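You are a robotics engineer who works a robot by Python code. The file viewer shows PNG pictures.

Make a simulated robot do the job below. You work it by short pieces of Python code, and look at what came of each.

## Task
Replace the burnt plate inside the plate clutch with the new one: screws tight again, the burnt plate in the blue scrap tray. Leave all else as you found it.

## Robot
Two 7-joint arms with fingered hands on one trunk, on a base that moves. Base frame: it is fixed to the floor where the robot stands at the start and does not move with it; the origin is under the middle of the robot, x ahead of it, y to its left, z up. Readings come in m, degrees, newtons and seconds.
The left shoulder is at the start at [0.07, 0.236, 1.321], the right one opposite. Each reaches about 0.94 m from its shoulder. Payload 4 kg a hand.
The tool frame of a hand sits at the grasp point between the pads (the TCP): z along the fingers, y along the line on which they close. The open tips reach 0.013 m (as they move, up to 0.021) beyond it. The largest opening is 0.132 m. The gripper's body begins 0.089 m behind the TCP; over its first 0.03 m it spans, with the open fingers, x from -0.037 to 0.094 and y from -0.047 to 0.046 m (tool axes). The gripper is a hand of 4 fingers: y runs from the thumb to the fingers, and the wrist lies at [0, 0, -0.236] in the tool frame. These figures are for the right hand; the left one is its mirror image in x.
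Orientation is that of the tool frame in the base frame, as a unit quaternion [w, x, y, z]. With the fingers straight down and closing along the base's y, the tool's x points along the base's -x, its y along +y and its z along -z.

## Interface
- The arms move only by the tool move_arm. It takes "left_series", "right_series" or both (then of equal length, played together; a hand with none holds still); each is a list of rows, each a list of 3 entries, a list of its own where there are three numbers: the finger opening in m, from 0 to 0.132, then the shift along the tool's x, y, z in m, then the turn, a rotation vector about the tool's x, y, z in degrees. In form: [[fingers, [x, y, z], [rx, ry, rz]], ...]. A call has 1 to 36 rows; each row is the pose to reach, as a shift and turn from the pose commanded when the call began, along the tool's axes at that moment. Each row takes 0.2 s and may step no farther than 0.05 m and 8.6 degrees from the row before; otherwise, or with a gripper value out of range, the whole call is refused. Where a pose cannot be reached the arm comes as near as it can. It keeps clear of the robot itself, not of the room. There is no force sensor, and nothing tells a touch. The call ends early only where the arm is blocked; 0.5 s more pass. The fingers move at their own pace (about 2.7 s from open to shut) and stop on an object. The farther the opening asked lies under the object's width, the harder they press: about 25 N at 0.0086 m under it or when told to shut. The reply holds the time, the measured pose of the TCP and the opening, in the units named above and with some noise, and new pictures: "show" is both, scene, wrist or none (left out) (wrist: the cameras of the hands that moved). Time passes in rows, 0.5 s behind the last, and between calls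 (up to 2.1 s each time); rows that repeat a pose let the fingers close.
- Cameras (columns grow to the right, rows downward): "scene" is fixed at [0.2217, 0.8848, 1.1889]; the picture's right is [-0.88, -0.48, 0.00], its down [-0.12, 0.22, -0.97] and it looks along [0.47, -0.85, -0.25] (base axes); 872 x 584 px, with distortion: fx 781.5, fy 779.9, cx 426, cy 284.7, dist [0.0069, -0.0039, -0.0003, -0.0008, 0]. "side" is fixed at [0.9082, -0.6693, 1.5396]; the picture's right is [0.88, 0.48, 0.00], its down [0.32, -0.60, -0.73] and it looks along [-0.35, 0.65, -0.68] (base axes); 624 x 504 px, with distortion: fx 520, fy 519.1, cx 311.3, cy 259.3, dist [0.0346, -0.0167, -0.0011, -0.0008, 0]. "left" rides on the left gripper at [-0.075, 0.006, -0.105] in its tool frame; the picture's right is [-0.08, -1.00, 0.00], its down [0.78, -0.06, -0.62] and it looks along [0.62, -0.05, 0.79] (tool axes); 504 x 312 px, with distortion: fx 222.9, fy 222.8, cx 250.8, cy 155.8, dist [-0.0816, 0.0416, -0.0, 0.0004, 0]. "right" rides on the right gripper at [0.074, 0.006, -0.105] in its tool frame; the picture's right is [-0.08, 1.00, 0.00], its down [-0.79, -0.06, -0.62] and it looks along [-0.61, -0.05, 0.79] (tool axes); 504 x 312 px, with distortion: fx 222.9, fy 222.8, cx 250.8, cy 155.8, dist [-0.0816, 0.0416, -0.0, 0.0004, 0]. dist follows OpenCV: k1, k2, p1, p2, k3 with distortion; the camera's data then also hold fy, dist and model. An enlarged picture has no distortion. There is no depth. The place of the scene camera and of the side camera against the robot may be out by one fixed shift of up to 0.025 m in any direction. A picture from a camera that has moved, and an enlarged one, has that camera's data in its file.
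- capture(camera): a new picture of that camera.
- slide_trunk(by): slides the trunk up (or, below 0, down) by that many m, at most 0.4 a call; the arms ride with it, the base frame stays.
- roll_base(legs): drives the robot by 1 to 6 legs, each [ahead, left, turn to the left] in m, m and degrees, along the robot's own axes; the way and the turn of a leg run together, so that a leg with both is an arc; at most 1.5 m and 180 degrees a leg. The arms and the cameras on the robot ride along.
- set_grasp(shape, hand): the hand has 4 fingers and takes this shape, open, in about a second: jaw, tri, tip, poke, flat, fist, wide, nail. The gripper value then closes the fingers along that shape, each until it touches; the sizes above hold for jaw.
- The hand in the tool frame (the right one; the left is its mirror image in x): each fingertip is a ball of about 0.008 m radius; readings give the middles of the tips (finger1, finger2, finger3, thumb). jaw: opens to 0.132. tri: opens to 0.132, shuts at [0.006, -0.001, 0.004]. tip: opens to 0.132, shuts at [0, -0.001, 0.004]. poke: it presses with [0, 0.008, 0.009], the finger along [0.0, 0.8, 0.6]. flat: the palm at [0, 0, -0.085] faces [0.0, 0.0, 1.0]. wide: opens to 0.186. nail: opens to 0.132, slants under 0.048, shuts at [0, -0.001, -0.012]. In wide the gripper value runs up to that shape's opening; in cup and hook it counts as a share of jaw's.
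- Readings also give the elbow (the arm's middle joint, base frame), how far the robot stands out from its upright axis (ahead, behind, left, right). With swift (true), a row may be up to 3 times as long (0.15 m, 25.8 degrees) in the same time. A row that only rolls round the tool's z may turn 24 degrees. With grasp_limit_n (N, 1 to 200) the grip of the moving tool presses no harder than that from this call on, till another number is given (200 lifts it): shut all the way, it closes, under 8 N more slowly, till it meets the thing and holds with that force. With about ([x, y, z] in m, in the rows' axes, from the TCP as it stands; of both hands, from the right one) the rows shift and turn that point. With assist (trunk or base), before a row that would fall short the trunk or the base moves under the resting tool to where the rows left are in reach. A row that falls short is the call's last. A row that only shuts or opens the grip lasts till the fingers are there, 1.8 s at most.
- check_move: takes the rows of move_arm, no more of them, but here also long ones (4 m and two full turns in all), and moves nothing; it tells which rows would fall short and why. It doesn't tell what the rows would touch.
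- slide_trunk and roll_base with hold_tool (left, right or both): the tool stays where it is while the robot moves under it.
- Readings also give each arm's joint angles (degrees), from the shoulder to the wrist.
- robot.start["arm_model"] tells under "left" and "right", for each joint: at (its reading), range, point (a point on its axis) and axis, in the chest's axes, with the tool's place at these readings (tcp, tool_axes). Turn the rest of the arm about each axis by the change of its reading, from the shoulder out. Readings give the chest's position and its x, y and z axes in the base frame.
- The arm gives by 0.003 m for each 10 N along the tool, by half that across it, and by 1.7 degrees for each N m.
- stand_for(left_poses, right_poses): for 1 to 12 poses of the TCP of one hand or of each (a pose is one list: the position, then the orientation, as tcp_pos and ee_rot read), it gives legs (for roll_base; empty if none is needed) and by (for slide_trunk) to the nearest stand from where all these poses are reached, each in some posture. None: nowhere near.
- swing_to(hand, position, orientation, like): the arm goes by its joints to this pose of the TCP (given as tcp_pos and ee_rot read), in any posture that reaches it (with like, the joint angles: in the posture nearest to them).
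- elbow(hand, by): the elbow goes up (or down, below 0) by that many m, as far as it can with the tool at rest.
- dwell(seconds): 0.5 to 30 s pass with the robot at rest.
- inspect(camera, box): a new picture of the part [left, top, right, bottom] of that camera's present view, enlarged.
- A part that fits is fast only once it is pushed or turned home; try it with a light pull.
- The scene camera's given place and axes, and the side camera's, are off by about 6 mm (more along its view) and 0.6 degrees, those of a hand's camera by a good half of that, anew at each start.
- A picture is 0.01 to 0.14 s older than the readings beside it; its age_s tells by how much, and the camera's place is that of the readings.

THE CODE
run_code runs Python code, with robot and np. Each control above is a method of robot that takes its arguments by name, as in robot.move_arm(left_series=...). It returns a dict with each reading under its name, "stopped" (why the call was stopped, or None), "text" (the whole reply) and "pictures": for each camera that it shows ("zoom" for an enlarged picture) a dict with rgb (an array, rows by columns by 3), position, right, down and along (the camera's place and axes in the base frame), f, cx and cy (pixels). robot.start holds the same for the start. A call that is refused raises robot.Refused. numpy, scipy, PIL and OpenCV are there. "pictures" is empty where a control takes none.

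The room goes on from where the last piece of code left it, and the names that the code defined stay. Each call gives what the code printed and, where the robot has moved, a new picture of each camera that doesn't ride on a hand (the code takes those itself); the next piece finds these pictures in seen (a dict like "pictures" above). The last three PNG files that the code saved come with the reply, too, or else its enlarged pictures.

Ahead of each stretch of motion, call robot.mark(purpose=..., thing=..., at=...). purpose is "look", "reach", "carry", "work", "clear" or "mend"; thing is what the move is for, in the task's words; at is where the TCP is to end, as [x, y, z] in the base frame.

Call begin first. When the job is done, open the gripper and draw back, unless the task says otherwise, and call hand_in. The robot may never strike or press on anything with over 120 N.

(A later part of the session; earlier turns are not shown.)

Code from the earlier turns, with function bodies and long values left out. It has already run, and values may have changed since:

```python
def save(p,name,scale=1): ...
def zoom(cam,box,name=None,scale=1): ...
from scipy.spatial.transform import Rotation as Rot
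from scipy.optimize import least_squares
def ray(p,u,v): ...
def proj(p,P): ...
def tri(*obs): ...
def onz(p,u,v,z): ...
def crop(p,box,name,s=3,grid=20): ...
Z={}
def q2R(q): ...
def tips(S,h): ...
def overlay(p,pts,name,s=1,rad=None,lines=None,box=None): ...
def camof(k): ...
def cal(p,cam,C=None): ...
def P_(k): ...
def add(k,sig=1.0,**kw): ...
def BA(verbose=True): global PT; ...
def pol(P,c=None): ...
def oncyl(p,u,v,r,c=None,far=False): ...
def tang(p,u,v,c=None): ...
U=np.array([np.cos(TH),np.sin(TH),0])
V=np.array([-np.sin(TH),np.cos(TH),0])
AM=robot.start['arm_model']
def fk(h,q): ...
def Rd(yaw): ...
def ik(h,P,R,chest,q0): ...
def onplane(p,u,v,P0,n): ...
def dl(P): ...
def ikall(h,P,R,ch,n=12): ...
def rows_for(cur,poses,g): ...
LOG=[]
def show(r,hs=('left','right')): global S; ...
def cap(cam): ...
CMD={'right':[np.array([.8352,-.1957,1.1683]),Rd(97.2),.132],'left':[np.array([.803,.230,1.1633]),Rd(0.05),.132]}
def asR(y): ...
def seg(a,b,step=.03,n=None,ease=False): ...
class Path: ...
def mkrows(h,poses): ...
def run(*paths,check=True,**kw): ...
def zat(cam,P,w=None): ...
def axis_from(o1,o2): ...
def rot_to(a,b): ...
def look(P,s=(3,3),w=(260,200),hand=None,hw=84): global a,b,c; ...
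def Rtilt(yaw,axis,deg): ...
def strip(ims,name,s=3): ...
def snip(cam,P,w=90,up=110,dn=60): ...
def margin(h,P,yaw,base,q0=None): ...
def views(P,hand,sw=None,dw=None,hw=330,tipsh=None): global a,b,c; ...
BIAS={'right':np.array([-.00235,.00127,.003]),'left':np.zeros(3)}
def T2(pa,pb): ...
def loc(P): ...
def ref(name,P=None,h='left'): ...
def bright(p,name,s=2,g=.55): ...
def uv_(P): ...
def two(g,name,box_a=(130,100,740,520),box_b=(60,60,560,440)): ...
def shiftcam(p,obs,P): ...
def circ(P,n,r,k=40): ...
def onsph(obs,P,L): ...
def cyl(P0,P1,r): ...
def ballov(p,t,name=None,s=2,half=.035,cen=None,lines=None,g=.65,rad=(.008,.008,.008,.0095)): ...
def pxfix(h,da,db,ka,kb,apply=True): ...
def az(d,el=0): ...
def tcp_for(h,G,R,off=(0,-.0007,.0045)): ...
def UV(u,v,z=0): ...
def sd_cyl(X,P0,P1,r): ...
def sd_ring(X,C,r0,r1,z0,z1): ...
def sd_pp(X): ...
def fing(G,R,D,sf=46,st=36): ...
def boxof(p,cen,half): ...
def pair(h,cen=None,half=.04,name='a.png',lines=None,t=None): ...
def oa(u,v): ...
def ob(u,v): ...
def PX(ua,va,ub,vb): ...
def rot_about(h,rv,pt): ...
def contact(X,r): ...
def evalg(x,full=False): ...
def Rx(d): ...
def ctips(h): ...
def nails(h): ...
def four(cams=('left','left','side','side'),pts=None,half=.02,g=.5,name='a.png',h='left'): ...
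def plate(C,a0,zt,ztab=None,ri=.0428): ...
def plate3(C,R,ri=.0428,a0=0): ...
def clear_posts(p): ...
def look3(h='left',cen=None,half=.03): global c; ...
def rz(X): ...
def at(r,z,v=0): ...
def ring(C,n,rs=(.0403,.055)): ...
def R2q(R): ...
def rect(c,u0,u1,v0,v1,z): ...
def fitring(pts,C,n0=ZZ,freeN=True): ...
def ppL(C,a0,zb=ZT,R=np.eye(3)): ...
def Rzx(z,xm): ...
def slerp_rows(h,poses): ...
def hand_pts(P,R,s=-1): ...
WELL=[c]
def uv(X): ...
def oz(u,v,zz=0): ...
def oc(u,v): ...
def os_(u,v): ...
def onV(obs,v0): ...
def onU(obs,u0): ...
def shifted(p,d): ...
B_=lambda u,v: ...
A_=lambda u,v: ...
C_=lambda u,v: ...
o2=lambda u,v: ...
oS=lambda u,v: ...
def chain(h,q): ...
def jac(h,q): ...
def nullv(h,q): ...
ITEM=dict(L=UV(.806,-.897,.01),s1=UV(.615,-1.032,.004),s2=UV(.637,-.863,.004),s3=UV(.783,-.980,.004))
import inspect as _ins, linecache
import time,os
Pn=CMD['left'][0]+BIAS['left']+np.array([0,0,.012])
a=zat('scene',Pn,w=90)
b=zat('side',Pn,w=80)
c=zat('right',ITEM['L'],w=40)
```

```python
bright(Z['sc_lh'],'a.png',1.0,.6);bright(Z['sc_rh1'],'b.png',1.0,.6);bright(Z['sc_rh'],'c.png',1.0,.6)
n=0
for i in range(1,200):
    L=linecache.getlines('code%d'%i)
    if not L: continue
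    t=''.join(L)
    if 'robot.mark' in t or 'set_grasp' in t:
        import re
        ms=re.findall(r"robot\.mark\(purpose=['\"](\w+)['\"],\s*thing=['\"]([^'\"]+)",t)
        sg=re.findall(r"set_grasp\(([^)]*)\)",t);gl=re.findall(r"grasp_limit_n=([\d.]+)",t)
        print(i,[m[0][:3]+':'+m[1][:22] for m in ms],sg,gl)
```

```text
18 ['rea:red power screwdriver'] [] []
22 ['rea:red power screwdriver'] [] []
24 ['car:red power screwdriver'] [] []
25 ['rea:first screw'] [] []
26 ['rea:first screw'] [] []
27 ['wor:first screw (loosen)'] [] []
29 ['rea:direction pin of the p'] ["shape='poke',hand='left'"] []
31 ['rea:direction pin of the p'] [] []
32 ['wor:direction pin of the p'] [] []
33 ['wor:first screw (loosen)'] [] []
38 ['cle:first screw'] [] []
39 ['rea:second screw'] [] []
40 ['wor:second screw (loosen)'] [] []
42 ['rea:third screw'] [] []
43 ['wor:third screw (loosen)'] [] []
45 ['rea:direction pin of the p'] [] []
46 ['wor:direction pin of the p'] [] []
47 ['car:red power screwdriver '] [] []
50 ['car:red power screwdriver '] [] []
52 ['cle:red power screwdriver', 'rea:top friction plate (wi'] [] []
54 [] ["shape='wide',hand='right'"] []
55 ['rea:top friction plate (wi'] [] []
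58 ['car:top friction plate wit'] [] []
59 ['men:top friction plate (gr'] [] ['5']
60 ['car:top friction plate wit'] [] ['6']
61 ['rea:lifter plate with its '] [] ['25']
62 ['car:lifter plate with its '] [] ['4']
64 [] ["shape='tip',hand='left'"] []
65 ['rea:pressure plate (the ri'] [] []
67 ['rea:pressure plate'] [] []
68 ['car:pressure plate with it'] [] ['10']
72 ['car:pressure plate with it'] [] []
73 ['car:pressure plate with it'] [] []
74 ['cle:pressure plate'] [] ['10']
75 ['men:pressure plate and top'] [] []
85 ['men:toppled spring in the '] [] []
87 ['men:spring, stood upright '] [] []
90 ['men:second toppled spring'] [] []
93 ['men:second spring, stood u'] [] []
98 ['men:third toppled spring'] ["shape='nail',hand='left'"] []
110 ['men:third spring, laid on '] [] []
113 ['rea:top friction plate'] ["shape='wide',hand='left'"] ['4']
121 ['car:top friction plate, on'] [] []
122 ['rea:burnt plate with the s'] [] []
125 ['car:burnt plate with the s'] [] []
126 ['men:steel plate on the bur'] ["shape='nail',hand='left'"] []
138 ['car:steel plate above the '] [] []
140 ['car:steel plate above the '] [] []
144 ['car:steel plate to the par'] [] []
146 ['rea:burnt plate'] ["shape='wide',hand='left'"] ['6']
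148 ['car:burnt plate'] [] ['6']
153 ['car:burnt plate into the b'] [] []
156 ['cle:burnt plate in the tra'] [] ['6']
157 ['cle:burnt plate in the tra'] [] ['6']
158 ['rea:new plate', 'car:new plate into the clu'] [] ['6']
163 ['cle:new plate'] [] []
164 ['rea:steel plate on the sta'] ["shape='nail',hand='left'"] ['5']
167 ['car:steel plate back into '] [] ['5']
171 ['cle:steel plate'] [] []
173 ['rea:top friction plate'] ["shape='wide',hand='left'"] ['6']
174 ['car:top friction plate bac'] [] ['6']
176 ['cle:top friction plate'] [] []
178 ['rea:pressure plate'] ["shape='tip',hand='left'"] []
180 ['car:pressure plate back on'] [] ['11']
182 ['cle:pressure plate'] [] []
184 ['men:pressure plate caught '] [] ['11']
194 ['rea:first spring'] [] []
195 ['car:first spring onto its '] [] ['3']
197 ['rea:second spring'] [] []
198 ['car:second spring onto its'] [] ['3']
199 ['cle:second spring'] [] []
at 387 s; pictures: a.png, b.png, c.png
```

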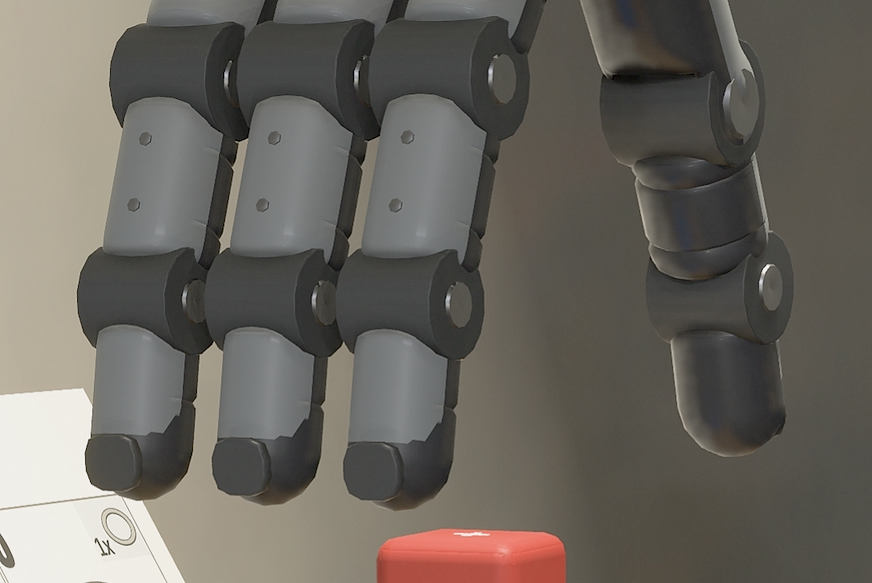

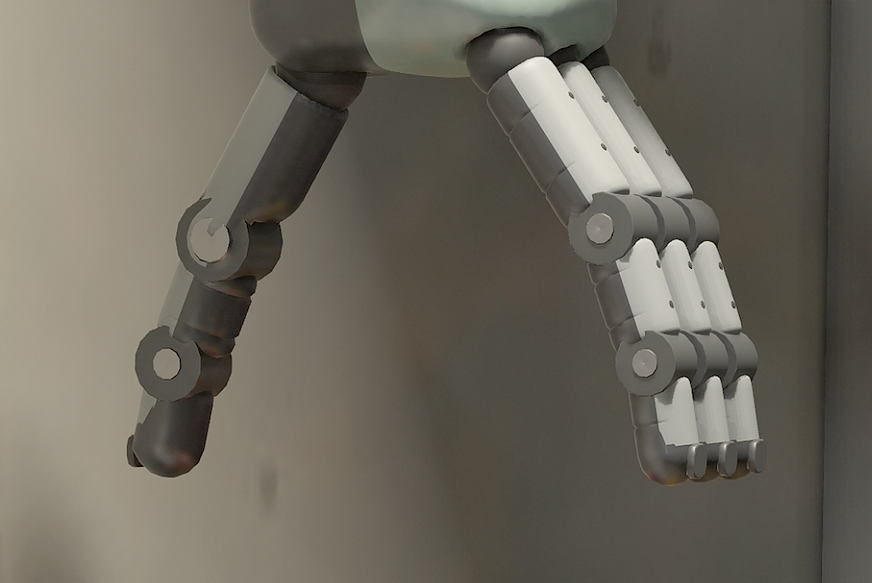

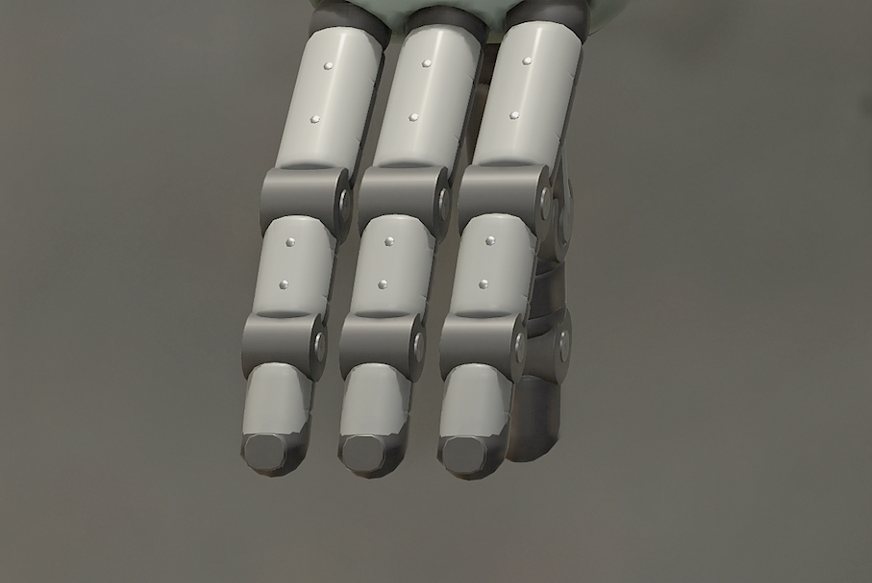

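```python
from scipy.optimize import minimize
BOX={'backwall':[(.962,-2,-1),(2,2,3)],'sidewall':[(-2,-2,-1),(2,-1.116,3)],'cabinet':[(-.3,-1.2,-1),(.552,-.657,.967)],'handles':[(-.25,-.66,.03),(.525,-.627,.95)],
'fleg':[(.602,-.644,-1),(.631,-.614,.86)],'bleg':[(.924,-.644,-1),(.954,-.614,.86)],'shelf':[(.60,-.62,.398),(.955,.49,.42)],'top':[(.561,-.636,.851),(.96,.507,.881)],
'apronF':[(.60,-.644,.79),(.63,.5,.86)],'apronS':[(.60,-.644,.79),(.955,-.614,.86)],'lleg':[(.602,.485,-1),(.631,.515,.86)],'junk':[(-.5,.43,-1),(.9,1.2,.2)]}
def mkbox():
    global BN,BC,BH
    BN=list(BOX)+['poster','floor'];a=np.array([BOX[k] for k in BOX]);BC=a.mean(1);BH=(a[:,1]-a[:,0])/2
mkbox()
def sdf(X):
    d=np.abs(X[:,None]-BC)-BH;s=np.sqrt((np.maximum(d,0)**2).sum(2))+np.minimum(d.max(2),0)
    # leaning poster as a slab
    t=(X[:,0]-.664)*.502+(X[:,2]-.42)*.865;n=-(X[:,0]-.664)*.865+(X[:,2]-.42)*.502
    d=np.c_[np.abs(t-.15)-.152,np.abs(n+.04)-.04,np.abs(X[:,1]+.03)-.453];p=np.sqrt((np.maximum(d,0)**2).sum(1))+np.minimum(d.max(1),0)
    return np.c_[s,p,X[:,2]]
HT_=np.array([[0,0,-.19],[0,0,-.15],[0,0,-.115],[-.075,.006,-.105],[-.05,0,-.115],[.03,0,-.115],[.023,.045,-.075],[-.023,.045,-.075],[.023,.07,-.05],[-.023,.07,-.05],[.023,.09,-.028],[-.023,.09,-.028],[.023,.102,-.008],[-.023,.102,-.008],[0,-.04,-.07],[0,-.05,-.04],[0,-.025,-.01],[0,.025,-.01]])
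HR_=np.array([.04,.045,.05,.026,.02,.025,.016,.016,.015,.015,.013,.013,.01,.01,.018,.015,.012,.012])
tl=np.linspace(0,1,11)[1:-1,None]
ARM_N=['sh']+['ua']*9+['el']+['fa']*9+['wr']+['palm']*3+['cam']*2+['palm']+['fing']*8+['thumb']*3+['fing']
ARM_R=np.r_[.065,[.05]*9,.055,[.044]*9,.045,HR_]
def arm_pts(h,q):
    P,A,T,R=chain(h,q);m=np.array([1 if h=='left' else -1,1,1])
    return np.vstack([P[1],P[1]+(P[3]-P[1])*tl,P[3],P[3]+(P[5]-P[3])*tl,P[5],T+(HT_*m)@R.T]),T,R
def _edge(a,b,n): return np.linspace(a,b,n)
_o=[.29*az(22.5+45*i) for i in range(9)]
BASEP=np.vstack([_edge(_o[i],_o[i+1],12)[:-1] for i in range(8)])+[0,0,.15]
COLP=np.array([[x,y,z] for x in(-.19,-.045) for y in(-.13,.13) for z in(.41,.865)])
CHP=np.array([[x,y,z] for x in(-.045,.145) for y in(-.16,.16) for z in np.linspace(-.185,.15,9)]+[[.065+.085*np.cos(a),s*.19,.085*np.sin(a)] for a in np.arange(8)*np.pi/4 for s in(-1,1)])
def Rz(d): c,s=np.cos(np.radians(d)),np.sin(np.radians(d));return np.array([[c,-s,0],[s,c,0],[0,0,1]])
def world(b,q,h='left',body=True):
    "b=(u,v,psi,zc) in the bench frame"
    Rb=Rz(b[2]);o=np.array([b[0],b[1],0]);ch=np.array([.003,0,b[3]])
    X,T,R=arm_pts(h,q);X=X+ch;r=ARM_R
    if body: X=np.vstack([X,CHP+ch,COLP,BASEP]);r=np.r_[r,np.zeros(len(CHP)+len(COLP)+len(BASEP))]
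    return X@Rb.T+o,r,Rb@(T+ch)+o,Rb@R
ALLN=ARM_N+['chest']*len(CHP)+['col']*len(COLP)+['base']*len(BASEP)
NA=len(ARM_N)
def clr(b,q,h='left',body=True):
    X,r,T,R=world(b,q,h,body);D=sdf(X)-r[:,None];D[21:NA,-1]=1
    return D,T,R
def report(b,q,h='left',lim=.05,body=True):
    D,T,R=clr(b,q,h,body);o={}
    for i,j in zip(*np.where(D<lim)):
        k=ALLN[i]+'-'+BN[j];o[k]=min(o.get(k,1),D[i,j])
    return ' '.join('%s:%d'%(k,v*1000) for k,v in sorted(o.items(),key=lambda e:e[1]))
QLO,QHI=np.array(AM['left']['range']).T
def Rpick(fing_az,pitch,roll=0):
    "bench frame; fingers' side toward fing_az; pitch about tool y, roll about tool x"
    return Rd(fing_az-90)@Rot.from_euler('y',pitch,degrees=True).as_matrix()@Rx(roll)
def solve_pick(P,faz,b0,q0,pmax=12,fixb=None,w=.012):
    def un(x): return np.array([x[0],x[1],x[2]*100,x[3]]),x[4:11]*100,x[11]*100
    def f(x):
        b,q,p=un(x);D,T,R=clr(b,q);m=np.minimum(q-QLO,QHI-q)
        e=np.exp(-np.clip(D.min(1),-.05,.2)/w/2)
        r=np.r_[(T-P)*300,Rot.from_matrix(R@Rpick(faz,p).T).as_rotvec()*60,e*np.r_[np.ones(NA),np.ones(len(e)-NA)*.3],np.exp(-np.clip(m,-20,200)/8),p/60]
        if fixb is not None: r=np.r_[r,(x[:3]-[fixb[0],fixb[1],fixb[2]/100])*300]
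        return r
    lo=np.r_[-1,-1,-3,.52,QLO/100,-pmax/100];hi=np.r_[1,1,3,1.46,QHI/100,pmax/100]
    s=least_squares(f,np.clip(np.r_[b0[0],b0[1],b0[2]/100,b0[3],np.array(q0)/100,0],lo+1e-4,hi-1e-4),bounds=(lo,hi),max_nfev=80)
    b,q,p=un(s.x);return b,q,p,s.cost,np.linalg.norm(s.fun[:6])
IT={'L':np.array([.806,-.897,.016]),'s1':np.array([.615,-1.032,-.002]),'s2':np.array([.637,-.863,-.002]),'s3':np.array([.783,-.980,-.002])}
t0=time.time()
for k,fa in [('L',15),('s1',10),('s2',-20),('s3',35)]:
    for q0 in ([60,20,-140,30,-40,60,0],[55,10,0,20,0,-60,0],[60,20,-90,30,-80,60,0]):
        best=None
        for j7 in (-90,90):
            o=solve_pick(IT[k],fa,[.41,-.34,-90,.65],q0[:6]+[j7])
            if best is None or o[3]<best[3]: best=o
        b,q,p,c,e=best
        print(k,fa,np.round(b,3),np.round(q).astype(int),'p %.0f c %.2f e %.2f'%(p,c,e),report(b,q))
print(time.time()-t0)
```

```text
L 15 [   0.464   -0.285 -113.1      0.664] [  64   48 -131   46  -36   29 -126] p 9 c 0.64 e 0.01 col-top:-14 col-shelf:-10 chest-apronF:-2 col-apronF:5 col-poster:9 chest-top:36 ua-poster:39 fing-backwall:41 ua-fleg:44
L 15 [  0.407  -0.326 -95.542   0.686] [ 44  21   8   8 -21 -64 107] p 10 c 0.58 e 0.02 col-top:6 chest-top:15 chest-apronF:22 base-handles:23 el-shelf:24 ua-fleg:28 ua-shelf:32 ua-poster:37 sh-apronF:38 fing-backwall:41 fa-shelf:44 col-shelf:45 col-apronF:45
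L 15 [   0.464   -0.291 -113.776    0.666] [  55   49 -110   40  -49   22 -141] p 9 c 0.63 e 0.01 col-top:-14 col-shelf:-10 chest-apronF:-2 col-apronF:5 col-poster:8 chest-top:35 ua-poster:39 fing-backwall:41 ua-fleg:44 base-handles:46
s1 10 [   0.503   -0.33  -112.919    0.645] [  67   29 -124   50  -36    0 -115] p -12 c 3.11 e 0.57 col-top:-14 col-poster:-10 col-shelf:-10 thumb-cabinet:0 base-handles:6 chest-apronF:6 cam-sidewall:8 palm-cabinet:11 col-apronF:11 wr-cabinet:12 chest-poster:17 sh-poster:22 ua-fleg:23 fa-cabinet:24 base-fleg:32 ua-poster:34 base-cabinet:36 chest-shelf:40 cam-cabinet:49
s1 10 [   0.519   -0.347 -106.965    0.696] [ 38  12 -31  25 -26 -44 158] p -12 c 3.35 e 0.56 col-top:-14 col-poster:-10 col-shelf:-10 chest-apronF:-1 thumb-cabinet:0 base-handles:2 chest-top:5 base-fleg:7 cam-sidewall:8 palm-cabinet:10 wr-cabinet:12 sh-poster:21 base-cabinet:21 fa-cabinet:23 col-apronF:26 ua-poster:28 chest-poster:28 ua-fleg:33 ua-shelf:41 el-shelf:48 cam-cabinet:49
s1 10 [   0.531   -0.32  -124.533    0.658] [  35   42  -54   51  -47  -30 -151] p -12 c 2.79 e 0.54 col-top:-14 col-shelf:-10 col-poster:-4 thumb-cabinet:0 chest-poster:7 cam-sidewall:8 palm-cabinet:10 wr-cabinet:12 chest-apronF:20 base-handles:23 fa-cabinet:28 ua-fleg:33 col-apronF:34 base-fleg:34 sh-poster:38 chest-top:42 ua-poster:47 cam-cabinet:49
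s2 -20 [   0.52    -0.317 -105.754    0.739] [  60   17 -137   50  -28    6 -135] p -1 c 1.05 e 0.07 col-top:-14 col-shelf:-10 col-poster:-9 chest-top:3 chest-apronF:4 thumb-cabinet:23 col-apronF:28 base-handles:29 base-fleg:31 palm-cabinet:35 ua-poster:37 sh-poster:39 cam-cabinet:39 wr-cabinet:41 sh-apronF:46 sh-top:46 chest-poster:48
s2 -20 [   0.521   -0.315 -105.42     0.745] [ 37  10 -31  17 -42 -47 136] p 7 c 1.41 e 0.13 col-top:-14 col-shelf:-10 col-poster:-9 chest-top:-2 chest-apronF:6 thumb-cabinet:21 ua-poster:27 col-apronF:29 wr-cabinet:30 el-shelf:30 palm-cabinet:30 el-fleg:31 base-handles:32 base-fleg:32 ua-fleg:32 cam-cabinet:35 fa-cabinet:39 sh-top:40 sh-poster:41 fa-shelf:42 sh-apronF:44 fa-fleg:45 ua-shelf:46
s2 -20 [   0.524   -0.265 -124.461    0.68 ] [  56   49 -110   67  -40   -3 -146] p 2 c 0.87 e 0.08 col-top:-14 col-shelf:-10 col-poster:-9 chest-top:20 thumb-cabinet:22 chest-poster:23 chest-apronF:27 col-apronF:27 palm-cabinet:34 wr-cabinet:38 cam-cabinet:38 ua-poster:42 ua-fleg:43
s3 35 [  0.404  -0.329 -97.2     0.615] [  70   33 -128   44  -39   12 -112] p -8 c 0.34 e 0.03 col-top:3 base-handles:17 ua-fleg:25 ua-poster:31 chest-shelf:33 chest-apronF:40 col-shelf:42 col-apronF:43 base-cabinet:47
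s3 35 [  0.431  -0.333 -97.212   0.663] [ 46  16   8   9 -10 -57 123] p -0 c 0.86 e 0.04 col-top:-14 chest-apronF:4 base-handles:13 col-shelf:15 col-apronF:16 ua-fleg:20 ua-shelf:27 el-shelf:33 ua-poster:33 chest-top:38 base-cabinet:43
s3 35 [   0.448   -0.309 -112.283    0.628] [  57   52 -102   49  -45    3 -120] p -6 c 0.56 e 0.01 col-top:-14 col-shelf:-10 col-apronF:11 chest-apronF:11 chest-shelf:23 col-poster:24 base-handles:28 ua-fleg:33 ua-poster:39
6.639117956161499
at 387 s; pictures: none, as the robot has not moved
```

```python
iC=NA;iCol=NA+len(CHP);iB=iCol+len(COLP)
def gaps(b,q,h='left'):
    X,r,T,R=world(b,q,h);D=sdf(X)-r[:,None];D[21:NA,-1]=1
    arm=D[:NA].min(1);ch=D[iC:iCol].min(1)
    ch=np.minimum(ch,np.where(X[iC:iCol,0]>.5,1,1))
    col=.561-X[iCol:iB,0];base=D[iB:,:-1].min(1).reshape(8,-1).min(1)
    return arm,np.r_[ch,col,base],T,R
def solve_pick(P,faz,b0,q0,pmax=12,fixb=None,bm=.02,jm=8,hand=False,rollmax=0,dfaz=0):
    def un(x): return np.array([x[0],x[1],x[2]*100,x[3]]),x[4:11]*100,x[11]*100,x[12]*100,x[13]*100,x[14]
    C={}
    def ev(x):
        k=x.tobytes()
        if k not in C:
            b,q,p,ro,fa,m=un(x);a,bo,T,R=gaps(b,q)
            if not hand: a=a[:20]
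            C[k]=(np.r_[T-P,Rot.from_matrix(R@Rpick(fa,p,ro).T).as_rotvec()*.3],np.r_[a-m,bo-bm])
        return C[k]
    bb=[(-1,1),(-1,1),(-3,3),(.52,1.46)]
    if fixb is not None:
        for i,v in enumerate(fixb): v=v/100 if i==2 else v;bb[i]=(v-1e-5,v+1e-5)
    pr=pmax if isinstance(pmax,tuple) else(-pmax,pmax)
    bb+=[((l+jm)/100,(u-jm)/100) for l,u in zip(QLO,QHI)]+[(pr[0]/100-1e-5,pr[1]/100+1e-5),(-rollmax/100-1e-5,1e-5),((faz-dfaz)/100-1e-5,(faz+dfaz)/100+1e-5),(-.1,.06)]
    x0=np.r_[b0[0],b0[1],b0[2]/100,b0[3],np.array(q0)/100,0,0,faz/100,0];x0=np.clip(x0,[b[0] for b in bb],[b[1] for b in bb])
    s=minimize(lambda x:-x[14]*3+1e-3*x[11]**2,x0,method='SLSQP',bounds=bb,constraints=[dict(type='eq',fun=lambda x:ev(x)[0]*3),dict(type='ineq',fun=lambda x:ev(x)[1]*3)],options=dict(maxiter=80,ftol=1e-6))
    b,q,p,ro,fa,m=un(s.x);return dict(b=b,q=q,p=p,ro=ro,fa=fa,m=m,e=np.linalg.norm(ev(s.x)[0]))
def pr_(k,o): print(k,'fa %.0f'%o['fa'],np.round(o['b'],3),np.round(o['q']).astype(int),'p %.0f ro %.0f m %.0f e %.1f'%(o['p'],o['ro'],o['m']*1000,o['e']*1000),report(o['b'],o['q'],lim=.04))
t0=time.time()
for k,fa,pm in [('L',15,6),('L',75,0),('L',-45,6),('s1',10,12),('s1',10,25),('s2',-20,6),('s3',35,6),('s3',-145,6)]:
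    for q0 in ([62,35,-130,45,-40,15,-120+fa-15],[45,20,0,15,-15,-60,110+fa-15]):
        q0[6]=(q0[6]+180)%360-180
        pr_(k,solve_pick(IT[k],fa,[.40,-.33,-95,.65],q0,pmax=pm))
print(time.time()-t0)
```

```text
L fa 15 [  0.389  -0.327 -97.036   0.679] [  66   43 -131   55  -28    8 -131] p -6 ro 0 m 46 e 0.0 col-top:20 base-handles:20 chest-top:23
L fa 15 [  0.381  -0.339 -90.      0.698] [ 47  24 -53  14 -52 -20 164] p -2 ro 0 m 26 e 0.0 base-handles:19 chest-top:19 sh-apronF:26 ua-fleg:26 el-shelf:26 chest-apronF:29 fa-shelf:34
L fa 75 [  0.397  -0.332 -94.2     0.681] [  65   33 -132   44  -33   19  -72] p -0 ro 0 m 43 e 0.0 col-top:20 base-handles:20 chest-top:20 chest-apronF:30
L fa 75 [  0.372  -0.318 -93.2     0.709] [ 41  20   7  10 -18 -53 164] p 0 ro -0 m 15 e 0.0 sh-apronF:15 ua-fleg:15 el-shelf:15 fa-shelf:20 chest-top:26 el-fleg:29 base-handles:35 ua-shelf:38
L fa -45 [   0.322   -0.294 -127.857    0.694] [  36   62 -139   36    5   33 -164] p 5 ro 0 m -23 e 0.0 ua-fleg:-23 ua-cabinet:-23 ua-handles:-16 col-top:20
L fa -45 [  0.382  -0.339 -90.      0.696] [ 47  25 -51  10 -52 -15 100] p -6 ro 0 m 28 e 0.0 base-handles:19 chest-top:20 el-shelf:28 sh-apronF:28 ua-fleg:28 chest-apronF:29 fa-shelf:35
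s1 fa 10 [  0.407  -0.337 -91.331   0.524] [  78   17 -116   48  -52    1 -131] p -12 ro 0 m 0 e 0.0 thumb-cabinet:-2 ua-fleg:0 ua-shelf:0 ua-poster:0 sh-poster:7 cam-sidewall:8 palm-cabinet:8 wr-cabinet:9 col-top:20 base-handles:20 chest-shelf:20 fa-cabinet:20 sh-shelf:39
s1 fa 10 [  0.411  -0.339 -90.      0.6  ] [ 52   7 -44  22 -42 -43 164] p -12 ro 0 m -18 e 0.0 ua-fleg:-17 ua-shelf:-17 thumb-cabinet:-2 cam-sidewall:8 palm-cabinet:8 wr-cabinet:9 el-fleg:10 fa-cabinet:16 col-top:19 base-handles:20 ua-poster:21 el-shelf:21 chest-shelf:28
s1 fa 10 [  0.399  -0.332 -93.746   0.578] [  68   26 -108   58  -38  -21 -136] p -25 ro 0 m 16 e 0.0 thumb-cabinet:-4 wr-cabinet:0 palm-cabinet:4 fa-cabinet:15 ua-shelf:15 ua-fleg:15 ua-poster:15 col-top:20 base-handles:20 cam-sidewall:35 chest-shelf:39
s1 fa 10 [  0.411  -0.339 -90.      0.628] [ 48   8 -48  25 -35 -39 164] p -17 ro 0 m -13 e 0.0 ua-fleg:-12 ua-shelf:-12 thumb-cabinet:-3 el-fleg:1 wr-cabinet:6 el-shelf:6 palm-cabinet:7 fa-cabinet:14 cam-sidewall:17 col-top:20 base-handles:20 ua-poster:25 fa-fleg:30 chest-apronF:31 chest-shelf:36
s2 fa -20 [  0.395  -0.33  -94.989   0.681] [  59   35 -112   66  -38  -10 -163] p -6 ro 0 m 41 e 0.0 col-top:20 base-handles:20 chest-top:20 thumb-cabinet:24 chest-apronF:32 palm-cabinet:39
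s2 fa -20 [  0.412  -0.336 -88.397   0.681] [ 49  11 -73  28 -62 -25 164] p 6 ro 0 m 7 e 0.0 ua-fleg:6 el-shelf:6 el-fleg:14 ua-shelf:16 chest-top:19 col-top:20 base-handles:20 thumb-cabinet:21 chest-apronF:23 fa-shelf:25 fa-fleg:29 palm-cabinet:30 wr-cabinet:31 ua-poster:33 cam-cabinet:35 fa-cabinet:39
s3 fa 35 [  0.393  -0.33  -95.594   0.592] [  69   33 -118   39  -47   11 -122] p -6 ro 0 m 24 e 0.0 col-top:20 base-handles:20 ua-poster:24 ua-fleg:24 ua-shelf:34
s3 fa 35 [  0.401  -0.334 -92.959   0.636] [ 50  20 -27  10 -40 -42 164] p -6 ro 0 m 15 e 0.0 ua-fleg:14 ua-shelf:14 col-top:20 base-handles:20 el-shelf:23 ua-poster:28 chest-apronF:36
s3 fa -145 [  0.393  -0.33  -95.609   0.592] [  69   33 -118   39  -47   11   58] p 6 ro -0 m 24 e 0.0 col-top:20 base-handles:20 ua-poster:24 ua-fleg:24 ua-shelf:34
s3 fa -145 [  0.403  -0.335 -92.468   0.628] [ 52  20 -36  10 -46 -37  -8] p 6 ro -0 m 15 e 0.0 ua-shelf:15 ua-fleg:15 col-top:20 base-handles:20 ua-poster:25 el-shelf:26 chest-apronF:37
2.3980836868286133
at 387 s; pictures: none, as the robot has not moved
```

```python
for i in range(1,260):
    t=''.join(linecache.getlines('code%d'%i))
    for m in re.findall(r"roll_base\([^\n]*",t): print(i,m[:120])
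print([ (r['time_s'],r['robot x, y, heading']) for i,r in enumerate(LOG) if 'robot x, y, heading' in r and (i==0 or np.abs(np.array(r['robot x, y, heading'])-LOG[i-1].get('robot x, y, heading',[0,0,0]))[:2].max()>.004)])
def leg_pose(b,leg,t):
    "constant twist; leg=(ahead,left,turn)"
    th=np.radians(leg[2])*t
    a,c=(np.sin(th)/th,(1-np.cos(th))/th) if abs(th)>1e-6 else (1,0)
    d=np.array([a*leg[0]-c*leg[1],c*leg[0]+a*leg[1]])*t
    return np.r_[b[:2]+Rz(b[2])[:2,:2]@d,b[2]+leg[2]*t]
def leg_to(b0,b1):
    th=np.radians(b1[2]-b0[2]);d=Rz(b0[2])[:2,:2].T@(np.array(b1[:2])-b0[:2])
    a,c=(np.sin(th)/th,(1-np.cos(th))/th) if abs(th)>1e-6 else (1,0)
    return np.r_[np.linalg.solve([[a,-c],[c,a]],d),b1[2]-b0[2]]
STAND=np.array([.390,-.325,-95.])
def sweep(W,zc,q,n=8,body=True):
    X0,r,_,_=world([0,0,0,zc],q,body=body);out=[]
    for i in range(len(W)-1):
        lg=leg_to(W[i],W[i+1])
        for t in np.linspace(0,1,n+1)[(1 if i else 0):]:
            b=leg_pose(np.array(W[i]),lg,t);out.append(X0@Rz(b[2]).T+[b[0],b[1],0])
    return np.array(out),r
def thread(q0,W0,zc0=.69,nl=2):
    def un(x): return x[:7]*100,x[7],[np.array([x[8+3*i],x[9+3*i],x[10+3*i]*100]) for i in range(nl)]+[STAND],x[-1]
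    def con(x):
        q,zc,W,m=un(x);X,r=sweep(W,zc,q,n=10,body=False);D=(sdf(X.reshape(-1,3)).min(1).reshape(len(X),-1)-r)
        g=np.c_[D[:,:6].min(1),D[:,6:11].min(1),D[:,11:16].min(1),D[:,16:21].min(1),D[:,21:27].min(1),D[:,27:].min(1)].ravel()-m
        out=.561-.035-X[0,:,0]-r
        bo=np.concatenate([gaps(np.r_[w,zc],q)[1]-.02 for w in W])
        return np.r_[g,out,bo]*3
    bb=[((l+10)/100,(u-10)/100) for l,u in zip(QLO,QHI)]+[(.6,.72)]+[(-.2,.45),(-.34,.12),(-1.1,-.2)]*nl+[(-.1,.06)]
    x0=np.r_[np.array(q0)/100,zc0,np.concatenate([[w[0],w[1],w[2]/100] for w in W0]),0];x0=np.clip(x0,[b[0] for b in bb],[b[1] for b in bb])
    s=minimize(lambda x:-x[-1]*3,x0,method='SLSQP',bounds=bb,constraints=[dict(type='ineq',fun=con)],options=dict(maxiter=60,ftol=1e-5))
    q,zc,W,m=un(s.x);return dict(q=q,zc=zc,W=W,m=m,v=con(s.x).min()/3)
TH_=[]
for q0 in ([95,35,-100,45,-78,50,-131],[105,35,-125,50,-60,45,-131],[95,30,-100,40,-70,80,-40]):
    t0=time.time();o=thread(q0,[[.05,.1,-75],[.28,.05,-80]]);TH_.append(o)
    print(np.round(o['q']),round(o['zc'],3),[np.round(w,3) for w in o['W']],'m %.0f v %.1f'%(o['m']*1000,o['v']*1000),round(time.time()-t0))
    X,r,T,R=world(np.r_[STAND,o['zc']],o['q']);print('  elbow',X[10].round(3),'wrist',X[20].round(3),'tcp',T.round(3),'z',R[:,2].round(2),'y',R[:,1].round(2))
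```

```text
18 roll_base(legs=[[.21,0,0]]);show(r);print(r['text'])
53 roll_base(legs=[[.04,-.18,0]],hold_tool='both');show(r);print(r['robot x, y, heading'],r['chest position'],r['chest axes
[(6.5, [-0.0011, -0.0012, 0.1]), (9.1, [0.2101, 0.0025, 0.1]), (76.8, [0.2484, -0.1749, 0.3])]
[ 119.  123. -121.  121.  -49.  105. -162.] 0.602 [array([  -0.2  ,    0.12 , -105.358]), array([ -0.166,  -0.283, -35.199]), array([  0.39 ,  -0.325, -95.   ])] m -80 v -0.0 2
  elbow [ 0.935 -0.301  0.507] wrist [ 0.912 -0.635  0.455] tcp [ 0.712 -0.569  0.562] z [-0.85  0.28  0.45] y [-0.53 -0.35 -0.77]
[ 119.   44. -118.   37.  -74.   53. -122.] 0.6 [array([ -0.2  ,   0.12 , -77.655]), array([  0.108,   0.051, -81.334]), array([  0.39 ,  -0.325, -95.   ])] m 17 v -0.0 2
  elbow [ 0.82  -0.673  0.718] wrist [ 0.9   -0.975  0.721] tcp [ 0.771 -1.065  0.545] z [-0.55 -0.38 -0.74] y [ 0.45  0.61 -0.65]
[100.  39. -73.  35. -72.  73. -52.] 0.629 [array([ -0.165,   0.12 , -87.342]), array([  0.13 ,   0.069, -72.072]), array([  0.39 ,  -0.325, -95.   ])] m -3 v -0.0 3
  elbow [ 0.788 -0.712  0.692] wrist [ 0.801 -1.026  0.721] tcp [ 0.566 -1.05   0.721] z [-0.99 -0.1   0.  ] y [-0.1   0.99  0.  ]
at 387 s; pictures: none, as the robot has not moved
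```

```python
r=robot.check_move(left_series=[[.03,[0,0,-.02],[0,0,0]]]);print({k:v for k,v in r.items() if k!='pictures'})
print(robot.swing_to.__doc__);print(robot.elbow.__doc__)
print([k for k in robot.start.keys()])
# joint history of the left arm, to see how the elbow drifts
for r in LOG[-22:]:
    if 'left_joint angles' in r: print(r['time_s'],np.round(r['left_joint angles']).astype(int),np.round(r['left_tcp_pos'],3),'| R',np.round(r['right_joint angles']).astype(int))
```

```text
{'stopped': None, 'text': 'every row is in reach\nleft fingertips at the last pose, as now bent (base frame): [[0.566, 0.036, 1.059], [0.596, 0.107, 1.062], [0.611, 0.025, 1.064], [0.6, 0.154, 1.064]]', 'every row is in reach': '', 'left fingertips at the last pose, as now bent (base frame)': [[0.566, 0.036, 1.059], [0.596, 0.107, 1.062], [0.611, 0.025, 1.064], [0.6, 0.154, 1.064]]}
None
None
['stopped', 'text', 'time_s', 'left_tcp_pos', 'left_ee_rot', 'left_finger_gap', 'left_shape', 'left_fingertips', 'left_joint angles', 'left_elbow', 'right_tcp_pos', 'right_ee_rot', 'right_finger_gap', 'right_shape', 'right_fingertips', 'right_joint angles', 'right_elbow', 'trunk travel left (down, up)', 'robot x, y, heading', 'stands out', 'chest position', 'chest axes', 'pictures', 'arm_model']
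329.3 [ 105   33 -117  113  -67   14   26] [ 0.687 -0.034  0.972] | R [ 124   63 -127  122  -76    9  -42]
330.4 [ 105   32 -117  114  -67   11   28] [ 0.685 -0.034  0.968] | R [ 124   63 -127  122  -76    9  -42]
331.5 [ 105   32 -118  114  -67   10   28] [ 0.685 -0.036  0.964] | R [ 124   63 -127  122  -76    9  -42]
337.1 [ 106   75 -126  111  -70   -3  -18] [0.664 0.256 0.918] | R [ 124   63 -127  122  -77    9  -42]
339.2 [ 106   75 -126  111  -70   -3  -18] [0.665 0.255 0.917] | R [ 124   63 -127  122  -77    9  -42]
343.1 [ 112   29 -115  123  -68    9   -9] [ 0.674 -0.062  1.017] | R [ 124   63 -127  122  -76    9  -42]
344.5 [ 112   29 -116  123  -67    8   -8] [ 0.672 -0.061  1.008] | R [ 124   63 -127  122  -77    9  -42]
346.9 [ 108   28 -118  122  -66    4  -10] [ 0.673 -0.06   0.976] | R [ 124   63 -127  122  -77    9  -42]
351.3 [ 107   79 -127  107  -70   -3  -26] [0.661 0.296 0.918] | R [ 123   63 -127  122  -76    9  -42]
353.4 [ 107   79 -127  107  -70   -3  -26] [0.659 0.296 0.917] | R [ 123   63 -127  122  -76    9  -42]
357.7 [ 111   33 -114  116  -71   10   58] [ 0.712 -0.033  1.018] | R [ 124   63 -127  122  -76    9  -42]
360.1 [ 107   32 -118  115  -67    6   57] [ 0.711 -0.032  0.977] | R [ 124   63 -127  122  -77    9  -42]
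362.1 [ 109   32 -116  116  -69    8   58] [ 0.711 -0.032  0.996] | R [ 124   63 -127  122  -77    9  -42]
365.3 [ 112   78 -129  124  -72   -4   48] [0.623 0.212 0.936] | R [ 124   63 -127  122  -77    9  -42]
369.3 [  96   76 -123  119  -64  -10   46] [0.625 0.206 0.882] | R [ 123   63 -127  122  -77    9  -42]
372.4 [  96   76 -123  119  -64  -10   46] [0.625 0.21  0.88 ] | R [ 123   63 -127  122  -77    9  -42]
373.5 [  98   77 -122  120  -67   -9   46] [0.625 0.21  0.896] | R [ 123   63 -127  122  -77    9  -42]
377.6 [ 47  72 -90 104   2  57 141] [ 0.67  -0.021  1.015] | R [ 123   63 -126  122  -76    9  -43]
379.0 [ 50  71 -94 102   4  57 139] [ 0.67  -0.023  1.002] | R [ 123   63 -126  122  -77    9  -42]
381.9 [ 48  68 -94  98   5  58 138] [ 0.672 -0.02   0.972] | R [ 123   63 -126  122  -77    9  -42]
383.1 [ 49  76 -92 104   3  60 140] [0.661 0.009 1.02 ] | R [ 123   63 -126  122  -77    9  -42]
386.6 [ 123   69 -122  140  -81    7   63] [0.599 0.13  1.032] | R [  92   46 -125   57  -66  -17  -82]
at 387 s; pictures: scene, side
```

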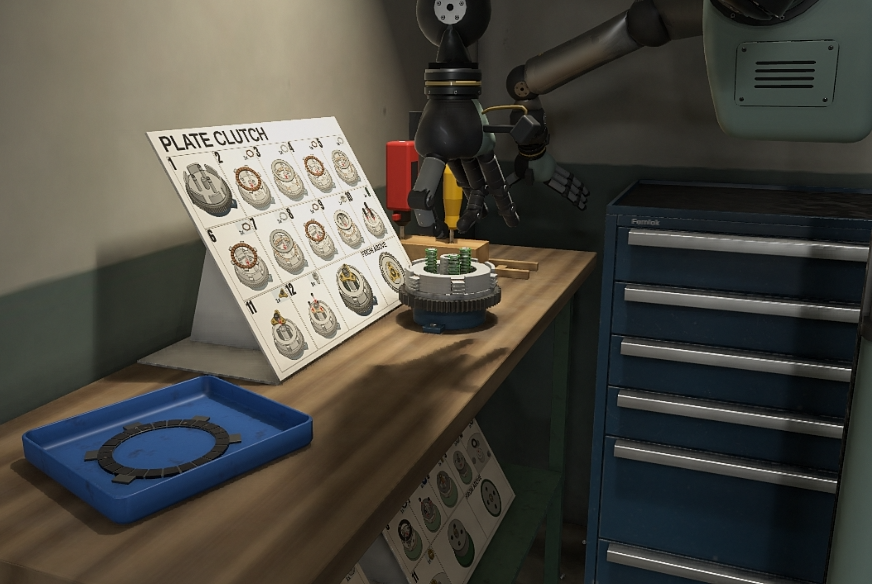

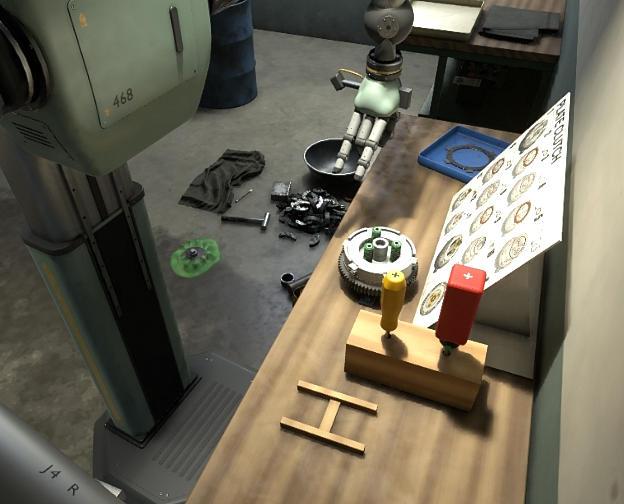

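```python
GR=[slice(0,4),slice(4,8),slice(8,12),slice(12,16),slice(16,21),slice(21,27),slice(27,None)]
def apts(b,q,load=.033):
    X,r,T,R=world(b,q,body=False)
    return np.vstack([X,T+R[:,2]*.008]),np.r_[r,load]
def gmin(X,r,floor=False):
    D=sdf(X.reshape(-1,3))[:,:(None if floor else -1)].min(1).reshape(-1,len(r))-r
    return np.stack([D[:,g].min(1) for g in GR],1)
def staged(x0,maxiter=80,wj=.004,qP=None,zP=None):
    def un(x): return np.array([x[0],x[1],x[2]*100]),x[3],x[4:11]*100,x[11:18]*100,x[18:25]*100,x[-1]
    def con(x):
        K,zc,qA,qM,qB,m=un(x);b=np.r_[K,zc];XS=[]
        for a,c in((qA,qM),(qM,qB)):
            for t in np.arange(5)/5: X,r=apts(b,a+(c-a)*t);XS.append(X)
        out=.561-.04-XS[0][:,0]-r
        X0,r=apts([0,0,0,zc],qB);lg=leg_to(K,STAND)
        for t in np.linspace(0,1,9):
            w=leg_pose(K,lg,t);XS.append(X0@Rz(w[2]).T+[w[0],w[1],0])
        for t in np.arange(1,6)/7: XS.append(apts(np.r_[STAND,zc],qB+(qP-qB)*t)[0])
        g=gmin(np.array(XS),r).ravel()-m
        return np.r_[g,out[[0,5,10,15,20,23,24,33,34,36,-1]]]*3
    def obj(x):
        K,zc,qA,qM,qB,m=un(x);W=np.array([1,1,1,1,1,.6,.3])
        return -m*3+wj*((((qA-qM)*W/100)**2).sum()*2+(((qM-qB)*W/100)**2).sum()*2+(((qB-qP)*W/100)**2).sum())
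    jb=[((l+10)/100,(u-10)/100) for l,u in zip(QLO,QHI)]
    bb=[(0,.3),(-.3,.12),(-1.1,-.3),(zP-1e-4,zP+1e-4)]+jb*3+[(-.1,.05)]
    x0=np.clip(x0,[b[0] for b in bb],[b[1] for b in bb])
    s=minimize(obj,x0,method='SLSQP',bounds=bb,constraints=[dict(type='ineq',fun=con)],options=dict(maxiter=maxiter,ftol=1e-5))
    K,zc,qA,qM,qB,m=un(s.x);return dict(K=K,zc=zc,qA=qA,qM=qM,qB=qB,m=m,v=con(s.x).min()/3,x=s.x)
def desc(b,q):
    X,r,T,R=world(b,q);return '%s el %s wr %s tcp %s z %s y %s | %s'%(np.round(q).astype(int),X[10].round(2),X[20].round(2),T.round(2),R[:,2].round(1),R[:,1].round(1),report(b,q,lim=.05,body=False))
ZP=.66
oL=solve_pick(IT['L'],133,np.r_[STAND,ZP],[65,35,-130,50,-30,10,-14],pmax=0,fixb=np.r_[STAND,ZP]);pr_('L',oL)
SG=[]
for qA,qM,qB in [([40,10,-10,110,0,0,0],[65,20,-40,60,-30,0,0],[90,30,-90,30,-70,60,-14]),([110,75,-110,115,-70,70,-14],[100,50,-105,70,-72,70,-14],[95,35,-100,40,-72,60,-14]),([10,10,-20,125,-10,-30,0],[55,20,-50,75,-30,-10,0],[85,30,-90,35,-70,50,-14])]:
    t0=time.time();o=staged(np.r_[.13,-.08,-.76,ZP,np.array(qA+qM+qB)/100,0],qP=oL['q'],zP=ZP);SG.append(o)
    print('K',o['K'].round(3),'m %.0f v %.1f'%(o['m']*1000,o['v']*1000),round(time.time()-t0));b=np.r_[o['K'],ZP]
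    for k in('qA','qM','qB'): print('  ',desc(b,o[k]))
    print('  ',desc(np.r_[STAND,ZP],o['qB']))
```

```text
L fa 133 [  0.39   -0.325 -95.001   0.66 ] [  70   36 -138   49  -31   20  -10] p 0 ro 0 m 41 e 0.0 col-top:24 base-handles:25
K [  0.      0.038 -68.809] m -17 v -0.0 9
   [ 51  25 -29 113  -3  15   3] el [ 0.46 -0.14  0.48] wr [ 0.34 -0.37  0.73] tcp [ 0.21 -0.45  0.91] z [-0.6 -0.4  0.8] y [-0.4  0.9  0.2] | 
   [ 60  46 -33  76   4  -7  24] el [ 0.55 -0.07  0.56] wr [ 0.63 -0.39  0.71] tcp [ 0.7  -0.59  0.81] z [ 0.3 -0.9  0.4] y [-0.6  0.2  0.8] | fing-top:-17 fing-apronF:-17 palm-apronF:0 thumb-apronS:14 fing-apronS:24 cam-apronF:30 fing-fleg:30 wr-apronF:39 palm-top:42
   [ 84  45 -77  47 -69  30  13] el [ 0.55 -0.11  0.64] wr [ 0.67 -0.4   0.59] tcp [ 0.56 -0.53  0.42] z [-0.5 -0.6 -0.7] y [-0.7 -0.2  0.7] | thumb-shelf:-16 thumb-poster:28 wr-poster:31 palm-poster:32 palm-shelf:33 cam-shelf:41 fing-shelf:43 fa-poster:45 fing-handles:49
   [ 84  45 -77  47 -69  30  13] el [ 0.82 -0.7   0.64] wr [ 0.8  -1.01  0.59] tcp [ 0.65 -1.08  0.42] z [-0.7 -0.3 -0.7] y [-0.7  0.1  0.7] | fing-cabinet:10 palm-sidewall:13 fing-sidewall:13 thumb-sidewall:21 ua-poster:47
K [  0.   -0.3 -30. ] m -100 v -439.4 5
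   [ 160  -13 -137   12  -74  105  162] el [ 0.24 -0.28  0.97] wr [ 0.38 -0.4   1.23] tcp [ 0.36 -0.59  1.08] z [-0.1 -0.8 -0.6] y [ 0.9 -0.3  0.2] | 
   [-56 137 137  12  74 105 162] el [ 0.47 -0.04  0.83] wr [0.69 0.1  1.  ] tcp [ 0.6  -0.07  1.15] z [-0.4 -0.7  0.6] y [-0.6  0.7  0.4] | fa-top:-24 fa-apronF:14 el-top:39
   [ 160  137  137   12   74 -105  162] el [0.23 0.1  0.4 ] wr [0.35 0.29 0.19] tcp [0.24 0.47 0.31] z [-0.4  0.7  0.5] y [-0.8 -0.6  0.1] | palm-junk:16 fing-junk:48 thumb-junk:49
   [ 160  137  137   12   74 -105  162] el [ 0.85 -0.36  0.4 ] wr [ 1.07 -0.39  0.19] tcp [ 1.19 -0.22  0.31] z [0.5 0.7 0.5] y [-0.9  0.5  0.1] | thumb-backwall:-267 palm-backwall:-222 fing-backwall:-215 cam-backwall:-186 wr-backwall:-157 fa-backwall:-133 ua-poster:-86 el-shelf:-56 ua-shelf:-43 fa-shelf:-24 el-poster:32
K [  0.201  -0.047 -70.919] m -55 v -0.1 9
   [105 -10 -91  73 -53  26  17] el [ 0.47 -0.37  0.75] wr [ 0.19 -0.56  0.7 ] tcp [ 0.05 -0.57  0.51] z [-0.6 -0.  -0.8] y [-0.4  0.9  0.3] | thumb-handles:2 palm-handles:14 wr-handles:24 thumb-cabinet:32 fa-handles:43 palm-cabinet:44
   [107  -3 -91  75 -49  30  21] el [ 0.51 -0.36  0.76] wr [ 0.24 -0.57  0.73] tcp [ 0.09 -0.59  0.55] z [-0.7 -0.1 -0.8] y [-0.4  0.8  0.3] | thumb-handles:-16 palm-handles:-3 wr-handles:9 thumb-cabinet:13 palm-cabinet:26 fa-handles:31 wr-cabinet:39 el-apronF:42 el-top:47 fing-handles:48
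   [  91   32 -117   53  -59   35   19] el [ 0.7  -0.27  0.65] wr [ 0.76 -0.56  0.49] tcp [ 0.68 -0.58  0.27] z [-0.3 -0.1 -0.9] y [-0.9 -0.1  0.4] | palm-shelf:-55 fa-poster:-48 fing-fleg:-15 cam-shelf:3 cam-poster:8 fing-shelf:24 wr-shelf:25 wr-poster:27 el-poster:30 palm-poster:37 fing-cabinet:41 fa-shelf:42 palm-fleg:44
   [  91   32 -117   53  -59   35   19] el [ 0.75 -0.74  0.65] wr [ 0.69 -1.02  0.49] tcp [ 0.6  -1.01  0.27] z [-0.4  0.  -0.9] y [-0.9  0.2  0.4] | fing-cabinet:-52 ua-fleg:17 palm-cabinet:43 palm-sidewall:49
at 387 s; pictures: none, as the robot has not moved
```

```python
def B2W(X): X=np.atleast_2d(X);return X[:,:1]*U+X[:,1:2]*V+X[:,2:3]*np.array([0,0,1.])
def W2B(X): return np.asarray(X)@np.c_[U,V,[0,0,1.]]
RBW=np.c_[U,V,[0,0,1.]]
def boxl(k):
    a,b=np.array(BOX[k]);a=np.maximum(a,[-.3,-1.116,0]);b=np.minimum(b,[.962,.6,1.2]);L=[]
    for i in range(3):
        j,l=[x for x in range(3) if x!=i]
        for s in(a,b):
            for t in(a,b):
                p=np.zeros(3);q=np.zeros(3);p[i]=a[i];q[i]=b[i];p[j]=q[j]=s[j];p[l]=q[l]=t[l];L.append(np.linspace(p,q,25))
    return [B2W(x) for x in L]
def vis(p,L):
    o=[]
    for X in L:
        d=X-p['position'];z=d@p['along'];k=(z>.02)&(np.abs(d@p['right'])<1.4*z)&(np.abs(d@p['down'])<1.0*z)
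        if k.sum()>1: o.append(X[k])
    return o
def ovb(p,name,keys,s=2,g=.55,extra=[]):
    q=dict(p);q['rgb']=((p['rgb']/255.)**g*255).astype(np.uint8)
    overlay(q,[],name,s,lines=vis(p,sum([boxl(k) for k in keys],[])+extra))
print(type(WELL),[type(w) for w in WELL])
for w,n in zip(WELL,'ab'):
    w=w if 'rgb' in w else list(w.values())[0]
    print(W2B(w['position']).round(3),W2B(w['along']).round(2));ovb(w,n+'.png',['top','apronS','fleg','bleg'])
bright(zoom('side',[380,0,590,170]),'c.png',1.5,.45)
```

```text
<class 'list'> [<class 'dict'>, <class 'dict'>]
[ 0.74  -0.919  1.058] [ 0.05  0.03 -1.  ]
[ 0.74  -0.919  1.058] [ 0.05  0.03 -1.  ]
at 387 s; pictures: a.png, b.png, c.png
```

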